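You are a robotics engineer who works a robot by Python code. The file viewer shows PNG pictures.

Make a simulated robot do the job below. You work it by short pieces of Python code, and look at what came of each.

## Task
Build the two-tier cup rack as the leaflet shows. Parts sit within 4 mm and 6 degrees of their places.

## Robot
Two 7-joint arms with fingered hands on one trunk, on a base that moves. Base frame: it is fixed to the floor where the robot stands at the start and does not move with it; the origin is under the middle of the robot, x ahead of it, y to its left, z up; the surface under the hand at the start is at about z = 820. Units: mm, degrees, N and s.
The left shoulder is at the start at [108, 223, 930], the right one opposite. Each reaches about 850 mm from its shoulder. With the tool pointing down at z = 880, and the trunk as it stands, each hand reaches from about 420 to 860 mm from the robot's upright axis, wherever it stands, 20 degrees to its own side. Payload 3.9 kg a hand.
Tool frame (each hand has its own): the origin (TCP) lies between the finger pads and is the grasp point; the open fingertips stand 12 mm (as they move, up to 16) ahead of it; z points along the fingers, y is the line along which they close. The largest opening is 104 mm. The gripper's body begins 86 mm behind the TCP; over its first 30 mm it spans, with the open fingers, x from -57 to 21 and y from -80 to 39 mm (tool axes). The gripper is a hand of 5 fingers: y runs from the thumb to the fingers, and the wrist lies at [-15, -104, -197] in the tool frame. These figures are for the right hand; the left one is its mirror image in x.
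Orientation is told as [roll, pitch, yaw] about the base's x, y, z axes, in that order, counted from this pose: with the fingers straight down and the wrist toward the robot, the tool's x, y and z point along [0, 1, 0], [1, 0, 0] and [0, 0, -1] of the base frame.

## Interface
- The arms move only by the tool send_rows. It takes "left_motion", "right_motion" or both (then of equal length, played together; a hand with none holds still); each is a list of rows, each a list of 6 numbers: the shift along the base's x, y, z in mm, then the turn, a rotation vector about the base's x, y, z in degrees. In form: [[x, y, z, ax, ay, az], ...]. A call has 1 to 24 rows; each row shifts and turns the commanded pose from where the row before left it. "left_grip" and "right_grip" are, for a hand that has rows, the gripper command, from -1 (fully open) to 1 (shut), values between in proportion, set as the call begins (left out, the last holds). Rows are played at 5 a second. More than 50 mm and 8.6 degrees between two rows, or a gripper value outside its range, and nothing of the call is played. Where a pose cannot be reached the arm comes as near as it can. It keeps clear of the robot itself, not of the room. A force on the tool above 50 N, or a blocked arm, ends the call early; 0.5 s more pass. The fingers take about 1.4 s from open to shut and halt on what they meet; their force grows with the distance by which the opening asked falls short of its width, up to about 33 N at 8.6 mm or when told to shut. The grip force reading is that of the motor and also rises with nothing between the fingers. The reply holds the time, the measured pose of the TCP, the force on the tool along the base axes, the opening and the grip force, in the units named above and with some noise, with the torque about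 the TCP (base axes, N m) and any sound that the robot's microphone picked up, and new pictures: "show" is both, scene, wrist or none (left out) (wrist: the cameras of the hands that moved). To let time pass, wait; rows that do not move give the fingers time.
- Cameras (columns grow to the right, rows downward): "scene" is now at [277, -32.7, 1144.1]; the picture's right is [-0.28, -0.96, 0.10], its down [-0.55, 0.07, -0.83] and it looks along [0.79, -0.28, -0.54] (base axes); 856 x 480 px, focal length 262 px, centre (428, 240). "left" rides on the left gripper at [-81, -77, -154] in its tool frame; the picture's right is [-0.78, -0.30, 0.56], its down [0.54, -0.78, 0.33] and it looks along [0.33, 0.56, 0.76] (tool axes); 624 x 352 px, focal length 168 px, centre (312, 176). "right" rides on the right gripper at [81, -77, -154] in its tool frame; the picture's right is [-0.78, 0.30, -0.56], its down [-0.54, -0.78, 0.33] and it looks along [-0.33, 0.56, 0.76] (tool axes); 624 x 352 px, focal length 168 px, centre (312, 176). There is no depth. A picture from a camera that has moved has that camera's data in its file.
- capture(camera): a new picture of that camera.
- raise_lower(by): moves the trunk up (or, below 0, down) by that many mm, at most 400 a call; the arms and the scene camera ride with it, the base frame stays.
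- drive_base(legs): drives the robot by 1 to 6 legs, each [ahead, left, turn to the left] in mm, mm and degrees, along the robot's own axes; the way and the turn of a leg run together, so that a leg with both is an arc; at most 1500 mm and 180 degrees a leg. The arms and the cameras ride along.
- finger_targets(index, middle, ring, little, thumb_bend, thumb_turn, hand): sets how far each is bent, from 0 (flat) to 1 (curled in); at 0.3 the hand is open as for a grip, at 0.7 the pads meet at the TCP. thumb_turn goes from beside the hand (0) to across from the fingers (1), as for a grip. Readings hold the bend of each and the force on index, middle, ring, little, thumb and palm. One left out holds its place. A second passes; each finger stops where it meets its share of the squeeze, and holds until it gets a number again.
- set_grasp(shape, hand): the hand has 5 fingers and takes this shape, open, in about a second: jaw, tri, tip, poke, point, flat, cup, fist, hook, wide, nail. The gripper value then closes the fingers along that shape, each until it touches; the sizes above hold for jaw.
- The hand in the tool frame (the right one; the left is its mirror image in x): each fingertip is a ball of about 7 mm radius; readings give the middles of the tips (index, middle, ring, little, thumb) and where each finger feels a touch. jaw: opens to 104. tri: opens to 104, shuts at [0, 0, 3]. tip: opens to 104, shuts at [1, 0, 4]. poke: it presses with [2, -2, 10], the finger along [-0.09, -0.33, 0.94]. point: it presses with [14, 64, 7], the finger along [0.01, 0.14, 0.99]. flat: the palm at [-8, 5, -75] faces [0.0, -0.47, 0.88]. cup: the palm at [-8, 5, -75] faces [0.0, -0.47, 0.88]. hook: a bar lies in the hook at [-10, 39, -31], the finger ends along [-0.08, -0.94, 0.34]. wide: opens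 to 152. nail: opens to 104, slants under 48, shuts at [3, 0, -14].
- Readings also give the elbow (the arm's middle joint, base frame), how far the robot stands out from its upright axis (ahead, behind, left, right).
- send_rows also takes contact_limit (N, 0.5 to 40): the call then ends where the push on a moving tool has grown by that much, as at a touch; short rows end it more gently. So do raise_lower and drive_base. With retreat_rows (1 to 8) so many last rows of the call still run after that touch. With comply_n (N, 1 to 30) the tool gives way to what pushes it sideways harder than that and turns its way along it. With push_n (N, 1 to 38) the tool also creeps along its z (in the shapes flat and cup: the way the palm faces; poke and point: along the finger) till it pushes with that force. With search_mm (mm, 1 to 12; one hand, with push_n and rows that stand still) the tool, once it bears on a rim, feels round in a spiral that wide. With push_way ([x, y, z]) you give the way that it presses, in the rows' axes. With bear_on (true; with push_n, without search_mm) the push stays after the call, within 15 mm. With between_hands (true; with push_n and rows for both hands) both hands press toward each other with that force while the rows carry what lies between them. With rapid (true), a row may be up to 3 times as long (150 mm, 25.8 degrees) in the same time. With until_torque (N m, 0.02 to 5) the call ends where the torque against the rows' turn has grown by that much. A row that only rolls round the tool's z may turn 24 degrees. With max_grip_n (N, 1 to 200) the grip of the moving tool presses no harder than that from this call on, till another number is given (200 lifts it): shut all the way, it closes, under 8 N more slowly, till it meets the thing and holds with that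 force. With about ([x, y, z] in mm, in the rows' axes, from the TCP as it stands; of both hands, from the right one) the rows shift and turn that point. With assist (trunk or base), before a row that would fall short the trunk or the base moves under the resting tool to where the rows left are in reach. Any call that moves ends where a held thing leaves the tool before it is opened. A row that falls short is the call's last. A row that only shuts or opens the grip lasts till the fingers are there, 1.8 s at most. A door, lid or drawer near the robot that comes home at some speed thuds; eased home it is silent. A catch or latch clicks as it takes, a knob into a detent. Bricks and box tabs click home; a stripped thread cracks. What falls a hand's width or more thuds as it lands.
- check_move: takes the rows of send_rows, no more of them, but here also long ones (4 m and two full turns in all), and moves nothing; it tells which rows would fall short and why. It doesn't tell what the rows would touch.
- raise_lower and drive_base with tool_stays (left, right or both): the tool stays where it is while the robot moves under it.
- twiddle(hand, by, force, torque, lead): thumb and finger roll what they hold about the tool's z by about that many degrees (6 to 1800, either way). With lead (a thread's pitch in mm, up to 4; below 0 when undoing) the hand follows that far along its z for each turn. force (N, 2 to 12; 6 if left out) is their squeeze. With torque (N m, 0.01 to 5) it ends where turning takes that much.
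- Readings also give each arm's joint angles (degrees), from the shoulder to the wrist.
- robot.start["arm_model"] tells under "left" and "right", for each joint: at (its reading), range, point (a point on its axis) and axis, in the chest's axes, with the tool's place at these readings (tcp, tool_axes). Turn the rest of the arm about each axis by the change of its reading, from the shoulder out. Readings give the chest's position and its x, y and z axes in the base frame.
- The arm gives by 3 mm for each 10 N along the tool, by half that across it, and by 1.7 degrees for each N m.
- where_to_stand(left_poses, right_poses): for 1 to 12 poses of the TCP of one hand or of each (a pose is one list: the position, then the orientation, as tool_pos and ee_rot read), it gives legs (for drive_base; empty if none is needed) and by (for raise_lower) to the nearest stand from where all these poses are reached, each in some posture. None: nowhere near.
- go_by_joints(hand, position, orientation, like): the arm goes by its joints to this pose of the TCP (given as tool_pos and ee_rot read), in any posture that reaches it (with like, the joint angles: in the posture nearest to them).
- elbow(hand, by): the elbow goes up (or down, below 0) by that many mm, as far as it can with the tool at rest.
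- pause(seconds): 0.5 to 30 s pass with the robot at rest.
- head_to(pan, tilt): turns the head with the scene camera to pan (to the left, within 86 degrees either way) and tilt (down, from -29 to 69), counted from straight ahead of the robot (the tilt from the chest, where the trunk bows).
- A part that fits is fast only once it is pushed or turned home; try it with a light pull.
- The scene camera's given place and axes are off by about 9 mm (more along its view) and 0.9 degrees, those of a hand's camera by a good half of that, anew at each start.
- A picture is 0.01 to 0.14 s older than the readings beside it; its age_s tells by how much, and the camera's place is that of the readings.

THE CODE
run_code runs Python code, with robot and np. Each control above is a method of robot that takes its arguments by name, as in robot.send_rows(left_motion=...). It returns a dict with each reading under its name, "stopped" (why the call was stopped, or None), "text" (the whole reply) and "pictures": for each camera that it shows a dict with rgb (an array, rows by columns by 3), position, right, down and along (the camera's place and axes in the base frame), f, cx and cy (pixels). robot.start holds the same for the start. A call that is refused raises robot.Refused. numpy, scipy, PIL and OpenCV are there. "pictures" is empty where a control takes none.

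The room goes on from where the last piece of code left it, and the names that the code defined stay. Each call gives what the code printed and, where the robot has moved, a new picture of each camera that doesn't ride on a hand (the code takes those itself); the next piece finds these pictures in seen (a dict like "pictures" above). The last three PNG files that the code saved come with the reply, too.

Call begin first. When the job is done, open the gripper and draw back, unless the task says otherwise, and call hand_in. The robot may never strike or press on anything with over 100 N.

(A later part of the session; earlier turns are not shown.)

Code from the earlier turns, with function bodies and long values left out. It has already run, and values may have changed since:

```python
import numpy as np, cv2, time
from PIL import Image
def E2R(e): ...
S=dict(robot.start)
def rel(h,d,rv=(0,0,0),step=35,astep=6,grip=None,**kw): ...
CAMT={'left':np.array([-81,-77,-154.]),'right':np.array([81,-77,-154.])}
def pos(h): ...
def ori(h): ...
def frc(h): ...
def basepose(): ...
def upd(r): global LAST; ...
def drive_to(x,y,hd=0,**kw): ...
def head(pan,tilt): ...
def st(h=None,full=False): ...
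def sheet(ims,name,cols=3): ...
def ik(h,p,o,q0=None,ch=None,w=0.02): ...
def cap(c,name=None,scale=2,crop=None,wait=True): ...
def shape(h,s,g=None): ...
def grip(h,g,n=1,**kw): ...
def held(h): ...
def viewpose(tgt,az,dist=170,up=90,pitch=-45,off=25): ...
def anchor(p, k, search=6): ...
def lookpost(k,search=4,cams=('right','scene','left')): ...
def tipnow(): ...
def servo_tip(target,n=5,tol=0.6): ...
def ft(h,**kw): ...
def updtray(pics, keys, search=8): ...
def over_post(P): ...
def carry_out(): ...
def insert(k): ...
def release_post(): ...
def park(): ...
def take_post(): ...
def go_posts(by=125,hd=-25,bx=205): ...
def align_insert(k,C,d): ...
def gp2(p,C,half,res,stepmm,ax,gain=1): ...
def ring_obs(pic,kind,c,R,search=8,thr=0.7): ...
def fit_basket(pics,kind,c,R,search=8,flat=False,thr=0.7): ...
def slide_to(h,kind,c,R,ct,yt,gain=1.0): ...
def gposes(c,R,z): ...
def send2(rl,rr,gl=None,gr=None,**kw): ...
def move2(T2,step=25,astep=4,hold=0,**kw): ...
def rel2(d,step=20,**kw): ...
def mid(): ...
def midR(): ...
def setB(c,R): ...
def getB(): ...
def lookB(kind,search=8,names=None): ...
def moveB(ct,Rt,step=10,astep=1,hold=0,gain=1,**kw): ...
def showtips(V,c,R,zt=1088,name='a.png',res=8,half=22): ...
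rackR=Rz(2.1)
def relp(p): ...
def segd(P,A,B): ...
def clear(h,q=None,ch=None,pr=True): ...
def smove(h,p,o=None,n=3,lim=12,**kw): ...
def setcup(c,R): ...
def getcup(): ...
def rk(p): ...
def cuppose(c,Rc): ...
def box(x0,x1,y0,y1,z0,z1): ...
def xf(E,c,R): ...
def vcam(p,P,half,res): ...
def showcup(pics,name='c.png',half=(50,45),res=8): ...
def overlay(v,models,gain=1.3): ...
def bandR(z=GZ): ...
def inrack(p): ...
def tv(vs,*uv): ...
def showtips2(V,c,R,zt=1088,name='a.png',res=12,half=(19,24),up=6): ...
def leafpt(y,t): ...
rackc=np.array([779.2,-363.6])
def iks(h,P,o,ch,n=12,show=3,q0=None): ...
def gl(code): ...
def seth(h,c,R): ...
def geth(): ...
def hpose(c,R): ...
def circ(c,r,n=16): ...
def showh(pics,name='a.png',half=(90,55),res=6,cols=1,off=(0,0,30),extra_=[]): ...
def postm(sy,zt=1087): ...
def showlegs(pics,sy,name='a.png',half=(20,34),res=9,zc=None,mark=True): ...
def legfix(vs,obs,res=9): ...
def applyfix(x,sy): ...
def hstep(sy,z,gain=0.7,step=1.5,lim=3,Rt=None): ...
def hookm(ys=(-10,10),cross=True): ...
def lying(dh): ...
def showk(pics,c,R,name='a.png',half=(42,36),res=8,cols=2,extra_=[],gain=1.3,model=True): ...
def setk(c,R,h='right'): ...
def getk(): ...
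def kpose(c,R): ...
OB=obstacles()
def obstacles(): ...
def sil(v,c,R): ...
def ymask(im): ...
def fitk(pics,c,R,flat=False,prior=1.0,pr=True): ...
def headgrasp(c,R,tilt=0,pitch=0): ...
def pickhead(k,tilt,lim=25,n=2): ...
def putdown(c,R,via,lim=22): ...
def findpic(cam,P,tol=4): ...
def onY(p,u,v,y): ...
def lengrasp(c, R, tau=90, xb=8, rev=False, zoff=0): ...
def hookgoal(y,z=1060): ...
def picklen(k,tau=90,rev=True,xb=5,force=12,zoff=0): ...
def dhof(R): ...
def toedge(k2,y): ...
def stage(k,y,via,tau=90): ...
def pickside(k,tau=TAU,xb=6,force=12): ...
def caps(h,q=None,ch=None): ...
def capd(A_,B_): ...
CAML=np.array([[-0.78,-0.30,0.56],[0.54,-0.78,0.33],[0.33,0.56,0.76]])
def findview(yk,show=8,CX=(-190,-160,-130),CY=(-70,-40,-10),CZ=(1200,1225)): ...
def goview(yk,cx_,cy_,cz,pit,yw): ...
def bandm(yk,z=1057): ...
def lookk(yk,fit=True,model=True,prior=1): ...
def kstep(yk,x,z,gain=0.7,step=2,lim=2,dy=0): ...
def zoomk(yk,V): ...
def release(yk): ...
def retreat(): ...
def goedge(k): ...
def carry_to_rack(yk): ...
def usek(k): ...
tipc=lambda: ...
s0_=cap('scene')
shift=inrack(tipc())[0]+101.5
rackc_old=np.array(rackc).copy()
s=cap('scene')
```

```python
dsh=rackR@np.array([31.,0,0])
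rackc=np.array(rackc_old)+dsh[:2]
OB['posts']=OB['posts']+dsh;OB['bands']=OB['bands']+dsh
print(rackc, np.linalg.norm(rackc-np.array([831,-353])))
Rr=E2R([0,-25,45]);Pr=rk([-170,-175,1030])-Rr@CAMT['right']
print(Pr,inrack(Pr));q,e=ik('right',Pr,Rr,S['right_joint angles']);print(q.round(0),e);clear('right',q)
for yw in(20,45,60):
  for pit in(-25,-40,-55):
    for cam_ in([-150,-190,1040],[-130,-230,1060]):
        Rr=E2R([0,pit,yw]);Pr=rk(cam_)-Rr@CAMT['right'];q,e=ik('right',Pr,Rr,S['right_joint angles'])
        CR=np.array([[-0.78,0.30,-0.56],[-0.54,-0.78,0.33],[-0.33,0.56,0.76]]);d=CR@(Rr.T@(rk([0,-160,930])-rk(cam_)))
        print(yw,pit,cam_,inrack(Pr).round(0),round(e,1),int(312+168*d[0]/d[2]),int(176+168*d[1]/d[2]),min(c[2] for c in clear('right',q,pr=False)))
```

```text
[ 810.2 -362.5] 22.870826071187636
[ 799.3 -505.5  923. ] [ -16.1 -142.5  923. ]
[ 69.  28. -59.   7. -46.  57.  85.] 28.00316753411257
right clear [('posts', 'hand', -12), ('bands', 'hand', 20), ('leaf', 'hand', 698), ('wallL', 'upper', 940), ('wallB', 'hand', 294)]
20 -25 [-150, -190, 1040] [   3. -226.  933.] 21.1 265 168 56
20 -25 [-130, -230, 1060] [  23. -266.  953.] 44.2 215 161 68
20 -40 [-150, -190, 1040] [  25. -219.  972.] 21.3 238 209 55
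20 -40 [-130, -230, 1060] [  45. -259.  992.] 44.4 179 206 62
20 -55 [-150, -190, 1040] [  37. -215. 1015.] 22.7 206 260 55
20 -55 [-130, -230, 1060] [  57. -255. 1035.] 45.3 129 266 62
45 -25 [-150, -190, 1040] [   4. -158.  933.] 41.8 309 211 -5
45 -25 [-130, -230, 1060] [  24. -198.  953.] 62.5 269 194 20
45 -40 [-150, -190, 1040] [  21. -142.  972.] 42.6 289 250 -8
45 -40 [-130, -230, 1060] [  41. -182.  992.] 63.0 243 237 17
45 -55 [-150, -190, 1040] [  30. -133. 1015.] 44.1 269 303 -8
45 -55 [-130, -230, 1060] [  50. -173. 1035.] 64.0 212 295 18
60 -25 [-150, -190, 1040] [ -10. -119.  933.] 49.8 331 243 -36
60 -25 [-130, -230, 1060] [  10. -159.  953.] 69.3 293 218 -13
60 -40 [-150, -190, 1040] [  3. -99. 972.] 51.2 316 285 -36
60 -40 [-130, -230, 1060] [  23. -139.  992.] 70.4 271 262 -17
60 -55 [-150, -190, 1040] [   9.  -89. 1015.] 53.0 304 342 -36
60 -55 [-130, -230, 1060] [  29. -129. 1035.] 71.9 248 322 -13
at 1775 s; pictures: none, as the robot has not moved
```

```python
for yw in(-15,-30,-45):
  for pit in(-15,-30):
    for cam_ in([-230,10,1290],[-230,-30,1290],[-200,20,1300]):
        Rl=E2R([0,pit,yw]);Pl=rk(cam_)-Rl@CAMT['left'];q,e=ik('left',Pl,Rl,S['left_joint angles'])
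        d=CAML@(Rl.T@(rk([0,-160,930])-rk(cam_)))
        print(yw,pit,cam_,inrack(Pl).round(0),round(e,1),int(312+168*d[0]/d[2]),int(176+168*d[1]/d[2]),min(c[2] for c in clear('left',q,pr=False)),q.round(0))
```

```text
-15 -15 [-230, 10, 1290] [ -97.   54. 1161.] 0.0 425 156 108 [ 97. -14. -85.  50.  52. -64.  57.]
-15 -15 [-230, -30, 1290] [ -97.   14. 1161.] 6.7 412 169 126 [ 99. -21. -90.  40.  57. -59.  57.]
-15 -15 [-200, 20, 1300] [ -67.   64. 1171.] 0.0 443 161 105 [ 97. -16. -83.  39.  54. -61.  49.]
-15 -30 [-230, 10, 1290] [ -69.   45. 1195.] 0.0 464 202 126 [ 98. -12. -89.  54.  37. -57.  69.]
-15 -30 [-230, -30, 1290] [ -69.    5. 1195.] 2.6 449 215 144 [ 98. -21. -90.  41.  39. -53.  67.]
-15 -30 [-200, 20, 1300] [ -39.   55. 1205.] 0.0 487 210 126 [ 98. -14. -88.  45.  41. -52.  62.]
-30 -15 [-230, 10, 1290] [ -90.   18. 1161.] 0.1 392 169 119 [ 95. -19. -79.  37.  60. -53.  33.]
-30 -15 [-230, -30, 1290] [ -90.  -22. 1161.] 17.8 383 183 134 [ 98. -21. -90.  36.  67. -45.  39.]
-30 -15 [-200, 20, 1300] [ -60.   28. 1171.] 4.4 407 172 114 [ 99. -21. -89.  26.  77. -47.  25.]
-30 -30 [-230, 10, 1290] [ -65.    2. 1195.] 0.0 424 214 137 [ 96. -16. -86.  43.  48. -41.  48.]
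-30 -30 [-230, -30, 1290] [ -65.  -38. 1195.] 13.6 414 228 153 [ 97. -21. -90.  37.  50. -36.  51.]
-30 -30 [-200, 20, 1300] [ -35.   12. 1205.] 0.1 443 218 138 [ 96. -20. -81.  29.  55. -37.  34.]
-45 -15 [-230, 10, 1290] [ -93.  -19. 1161.] 11.1 366 186 132 [ 98. -21. -90.  30.  88. -41.  10.]
-45 -15 [-230, -30, 1290] [ -93.  -59. 1161.] 33.9 361 200 146 [ 96. -21. -90.  34.  81. -35.  18.]
-45 -15 [-200, 20, 1300] [ -63.   -9. 1171.] 21.2 379 186 123 [ 98. -21. -90.  25.  93. -39.   3.]
-45 -30 [-230, 10, 1290] [ -73.  -40. 1195.] 5.7 393 230 152 [ 97. -21. -90.  30.  82. -27.  14.]
-45 -30 [-230, -30, 1290] [ -73.  -80. 1195.] 31.3 387 245 159 [ 95. -21. -90.  34.  69. -23.  27.]
-45 -30 [-200, 20, 1300] [ -43.  -30. 1205.] 16.8 410 231 143 [ 97. -21. -90.  25.  90. -25.   5.]
at 1775 s; pictures: none, as the robot has not moved
```

```python
Rl=E2R([0,-20,-15]);Pl=rk([-215,15,1290])-Rl@CAMT['left']
ok=smove('left',Pl+[0,0,60],Rl,2,lim=50) and smove('left',Pl,Rl,1,lim=50,step=15)
a=cap('left','l.png');s=cap('scene',wait=False)
v1=vcam(a,rk([-85,0,1045]),(125,50),5.5)
Image.fromarray(overlay(v1,[],1.15)).save('a.png') if isinstance(overlay(v1,[],1.15),np.ndarray) else sheet([overlay(v1,[],1.15)],'a.png',1)
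sheet([overlay(vcam(p,rk([0,-150,925]),(80,70),4),[],1.2) for p in (a,s)],'b.png',2)
```

```text
ok [ 735.8 -311.3 1233.3] ('bands', 'hand', 165)
ok [ 735.7 -309.  1171.8] ('bands', 'hand', 108)
at 1782 s; pictures: scene, l.png, a.png, b.png
```

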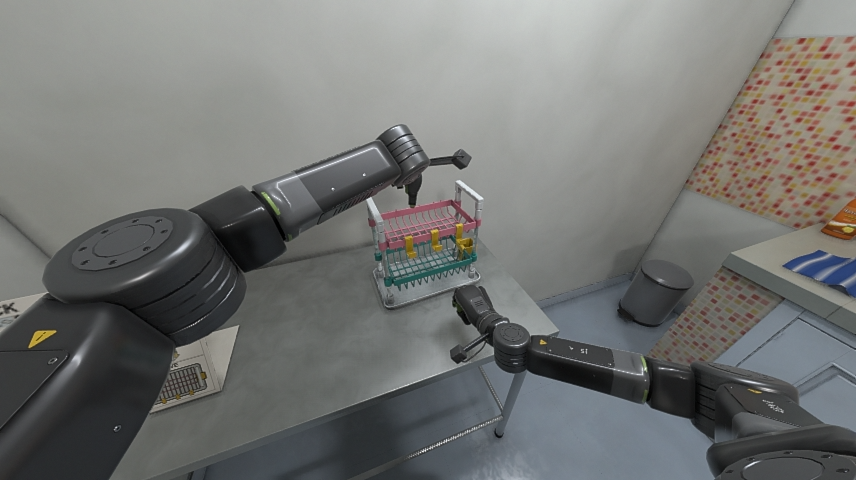

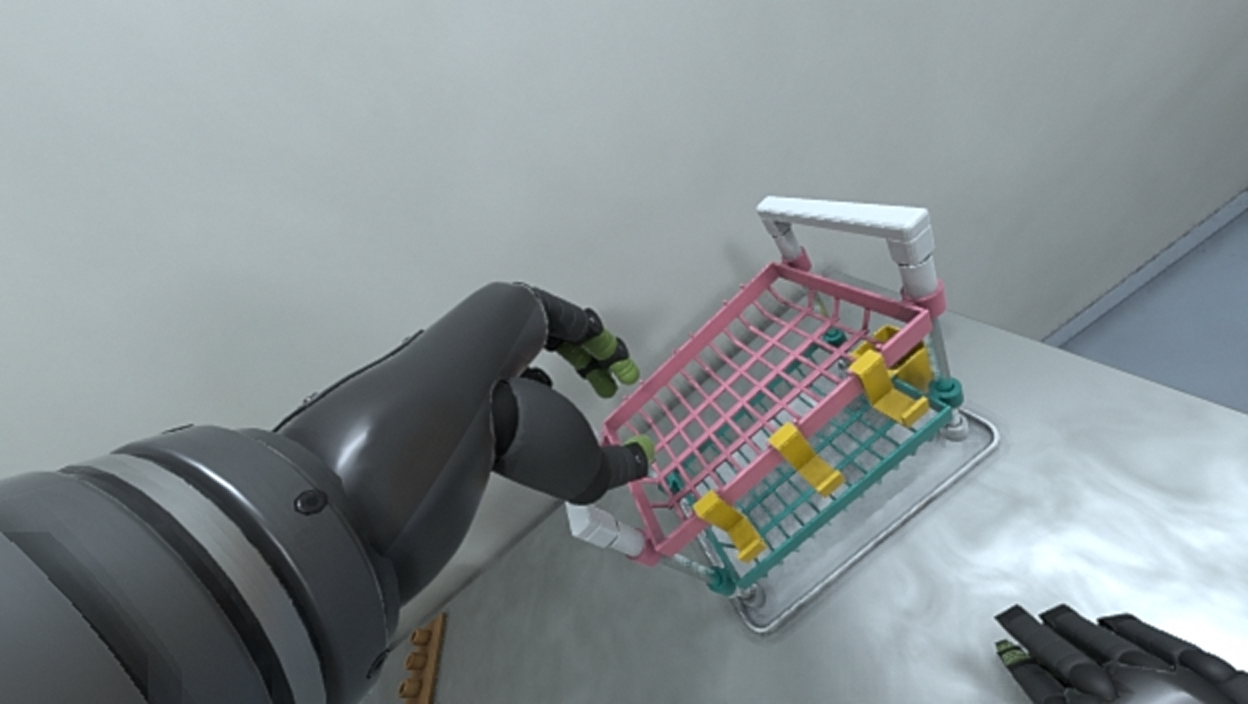

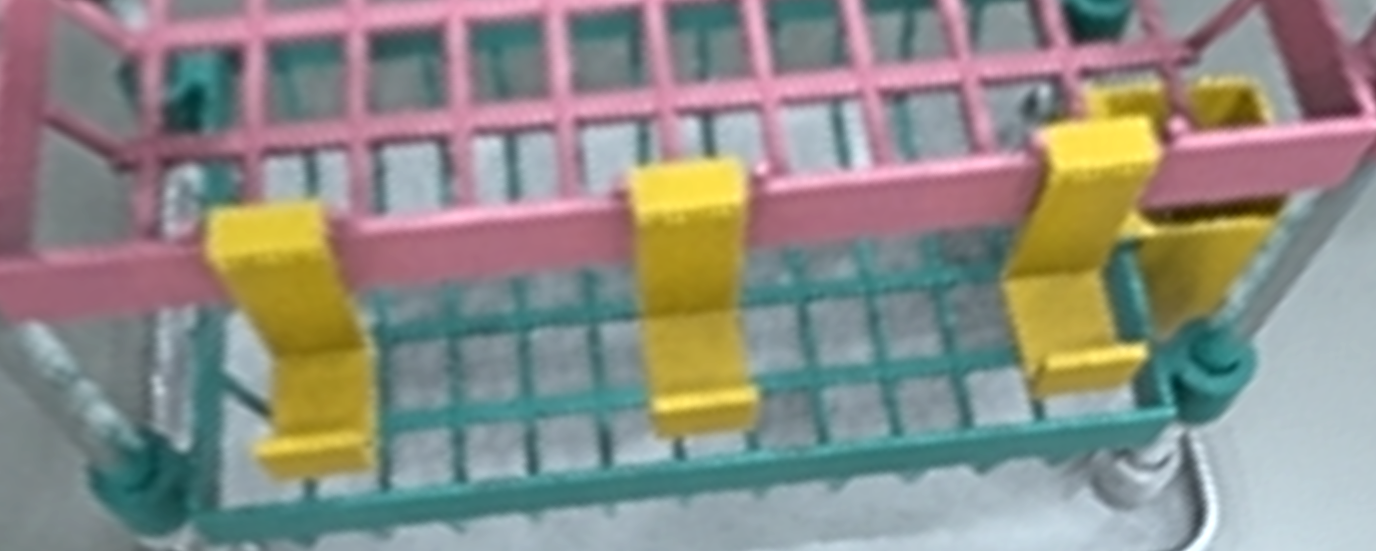

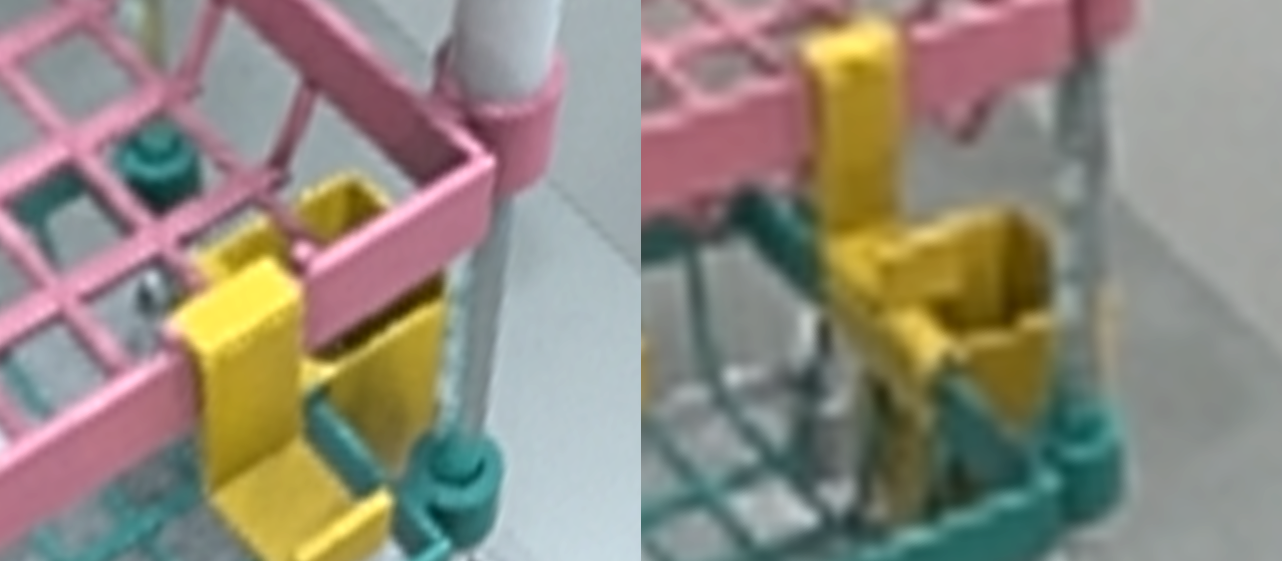

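```python
bx_,by_,_=basepose()
ok=smove('left',pos('left')+[-20,0,70],None,1,lim=50) and smove('left',[bx_+540,by_+120,1260],[0,-35,-15],2,lim=50)
ok=ok and smove('right',[bx_+470,by_-280,980],None,2,lim=50)
shape('left','jaw');shape('right','jaw');grip('left',-1,3);grip('right',-1,3)
drive_to(10,by_,0);head(0,35)
upd(robot.pause(seconds=3));st()
s=cap('scene','c.png')
E=[(leafpt(205,0),leafpt(625,0)),(leafpt(205,1),leafpt(625,1)),(leafpt(205,0),leafpt(205,1)),(leafpt(625,0),leafpt(625,1))]
sheet([overlay(vcam(s,leafpt(415,.5),(300,220),2),[(E,(255,0,0))],1.0)],'a.png',1)
sheet([overlay(vcam(s,rk([0,0,965]),(230,200),2.5),[],1.1)],'b.png',1)
```

```text
ok [ 715.6 -306.6 1244.7] ('bands', 'hand', 178)
ok [ 638.4   -3.4 1259.1] ('wallL', 'fore', 259)
ok [ 567.3 -399.2  977.7] ('bands', 'hand', 193)
base [  16.6 -115.7   -0.1]
left pos [ 549.4   -1.5 1258.7] rot [  0.  -35.1 -14.8] F [-0.2 -0.7 -0.8] M [-0.02, -0.04, 0.02] w 99.1 gf 0.0 ff [0.0, 0.1, 0.1, 0.0, 0.0, 0.0] J [102.  49. -83. 118.  42. -63.  67.] elb [ 246.  340. 1300.]
right pos [ 479.8 -399.   979.7] rot [ -0.1 -38.1   1.8] F [ 0.1  0.7 -0.6] M [-0.03, 0.01, -0.02] w 96.1 gf 0.0 ff [0.0, 0.0, 0.0, 0.1, 0.0, 0.1] J [ 18.  68. -48. 127. -21. -49.  88.] elb [  73. -645. 1127.]
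at 1799 s; pictures: scene, c.png, a.png, b.png
```

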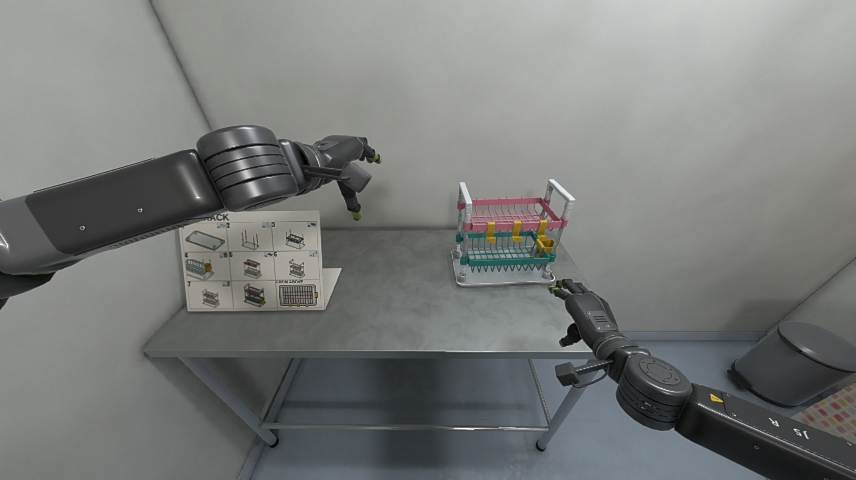

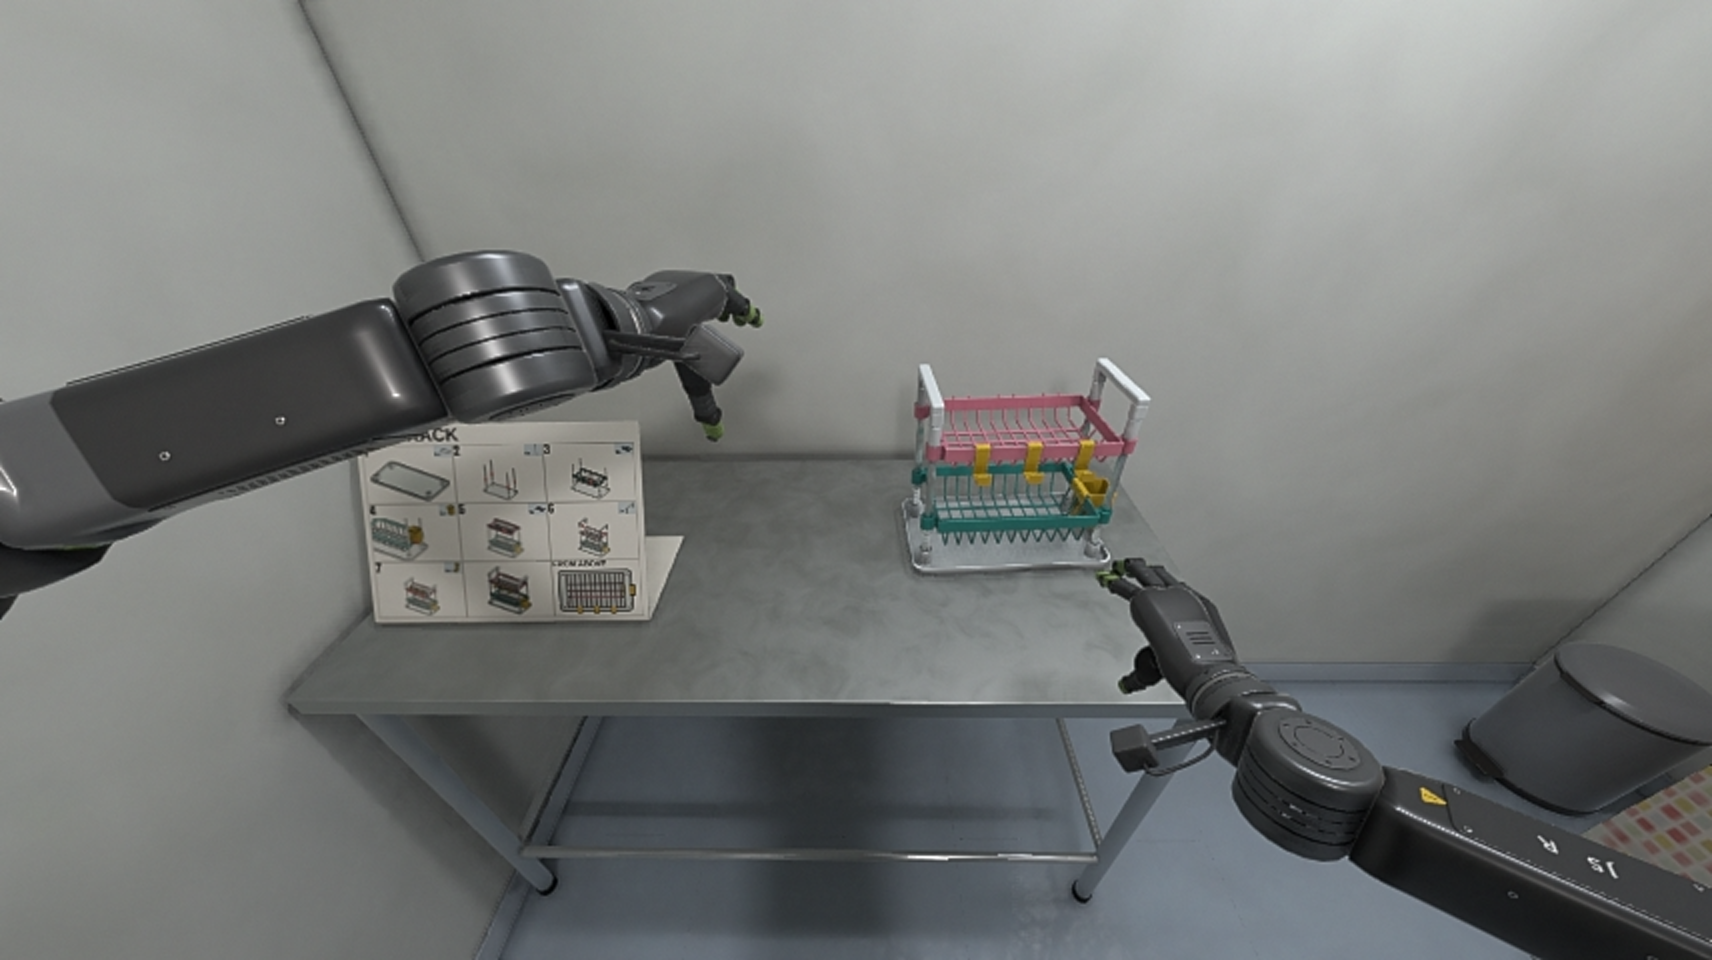

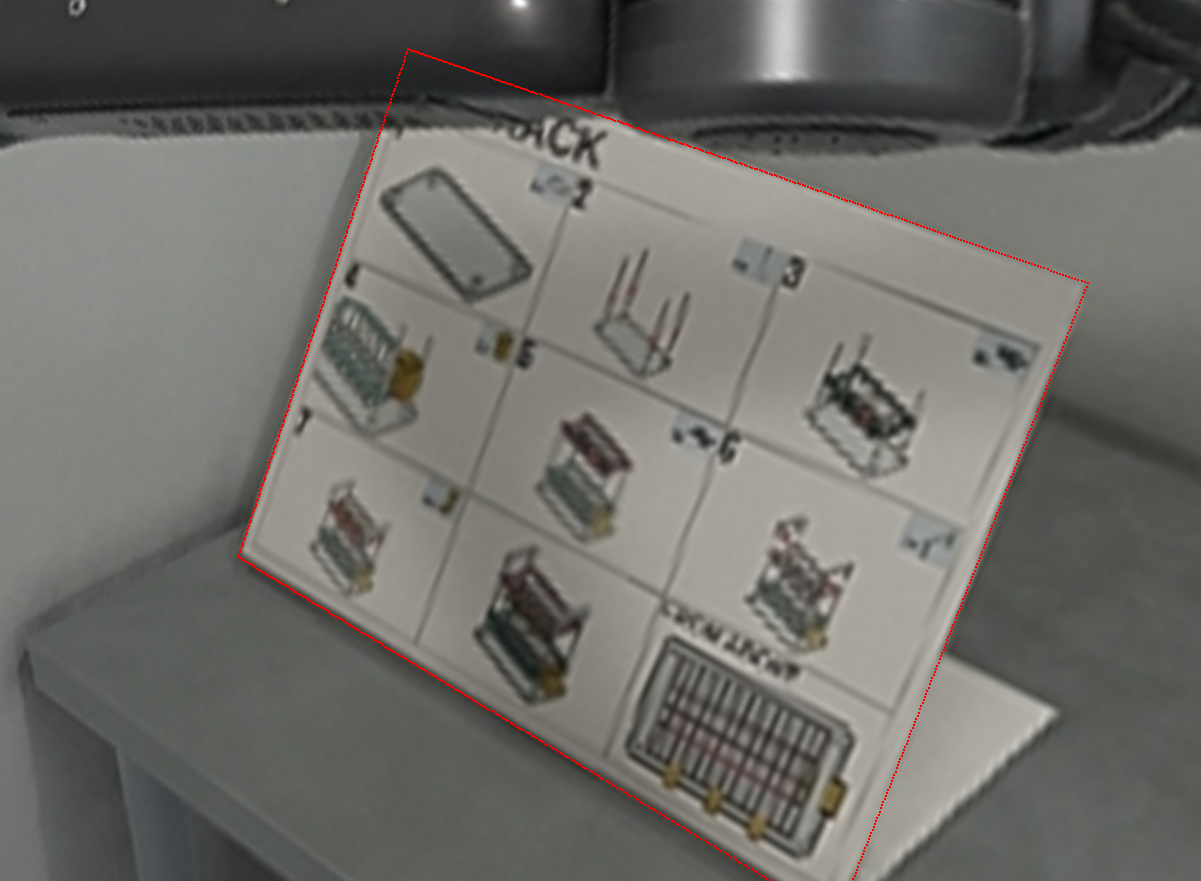

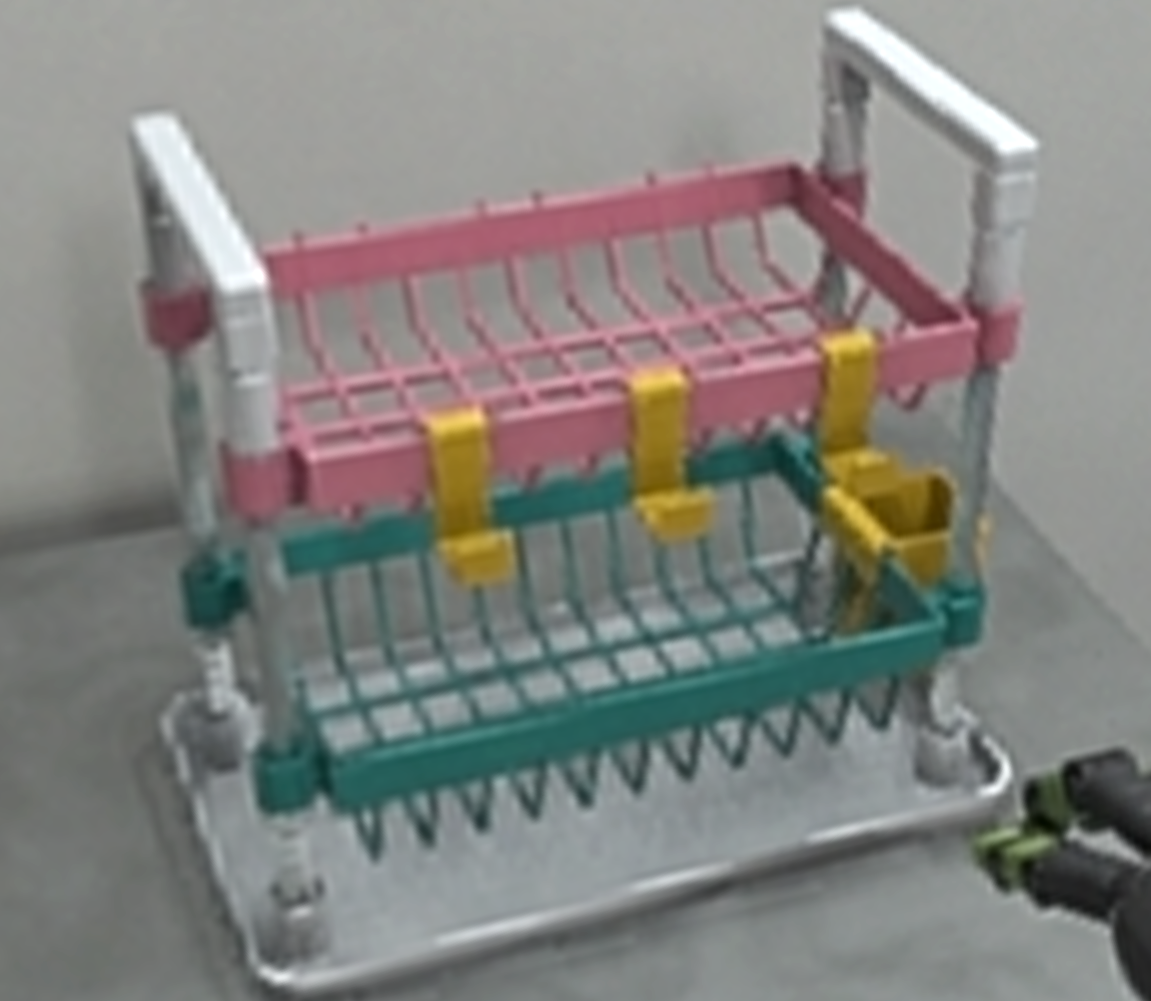

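```python
E=[(np.array(p,float),np.array(q,float)) for p,q in (([876,405,830],[1060,405,830]),([876,480,830],[1060,480,830]),([876,405,830],[876,480,830]),([1060,405,830],[1060,480,830]))]
sheet([overlay(vcam(a,np.array([970,440,835.]),(160,110),3),[(E,(255,0,0))],1.5)],'a.png',1)
```

```text
at 1799 s; pictures: a.png
```

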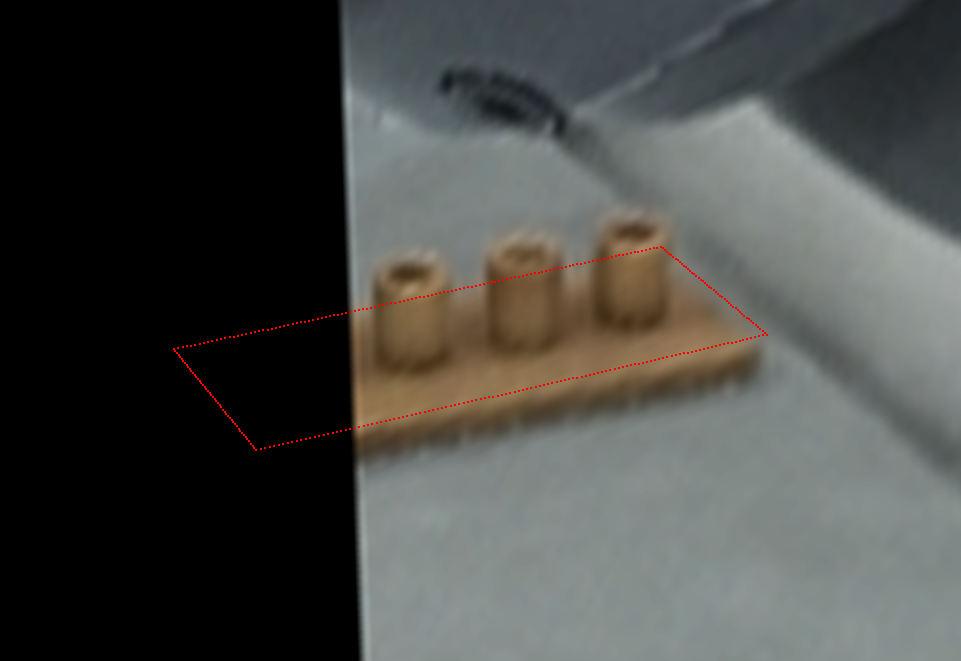

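Request:
hand_in()

```text
Handed in.
```

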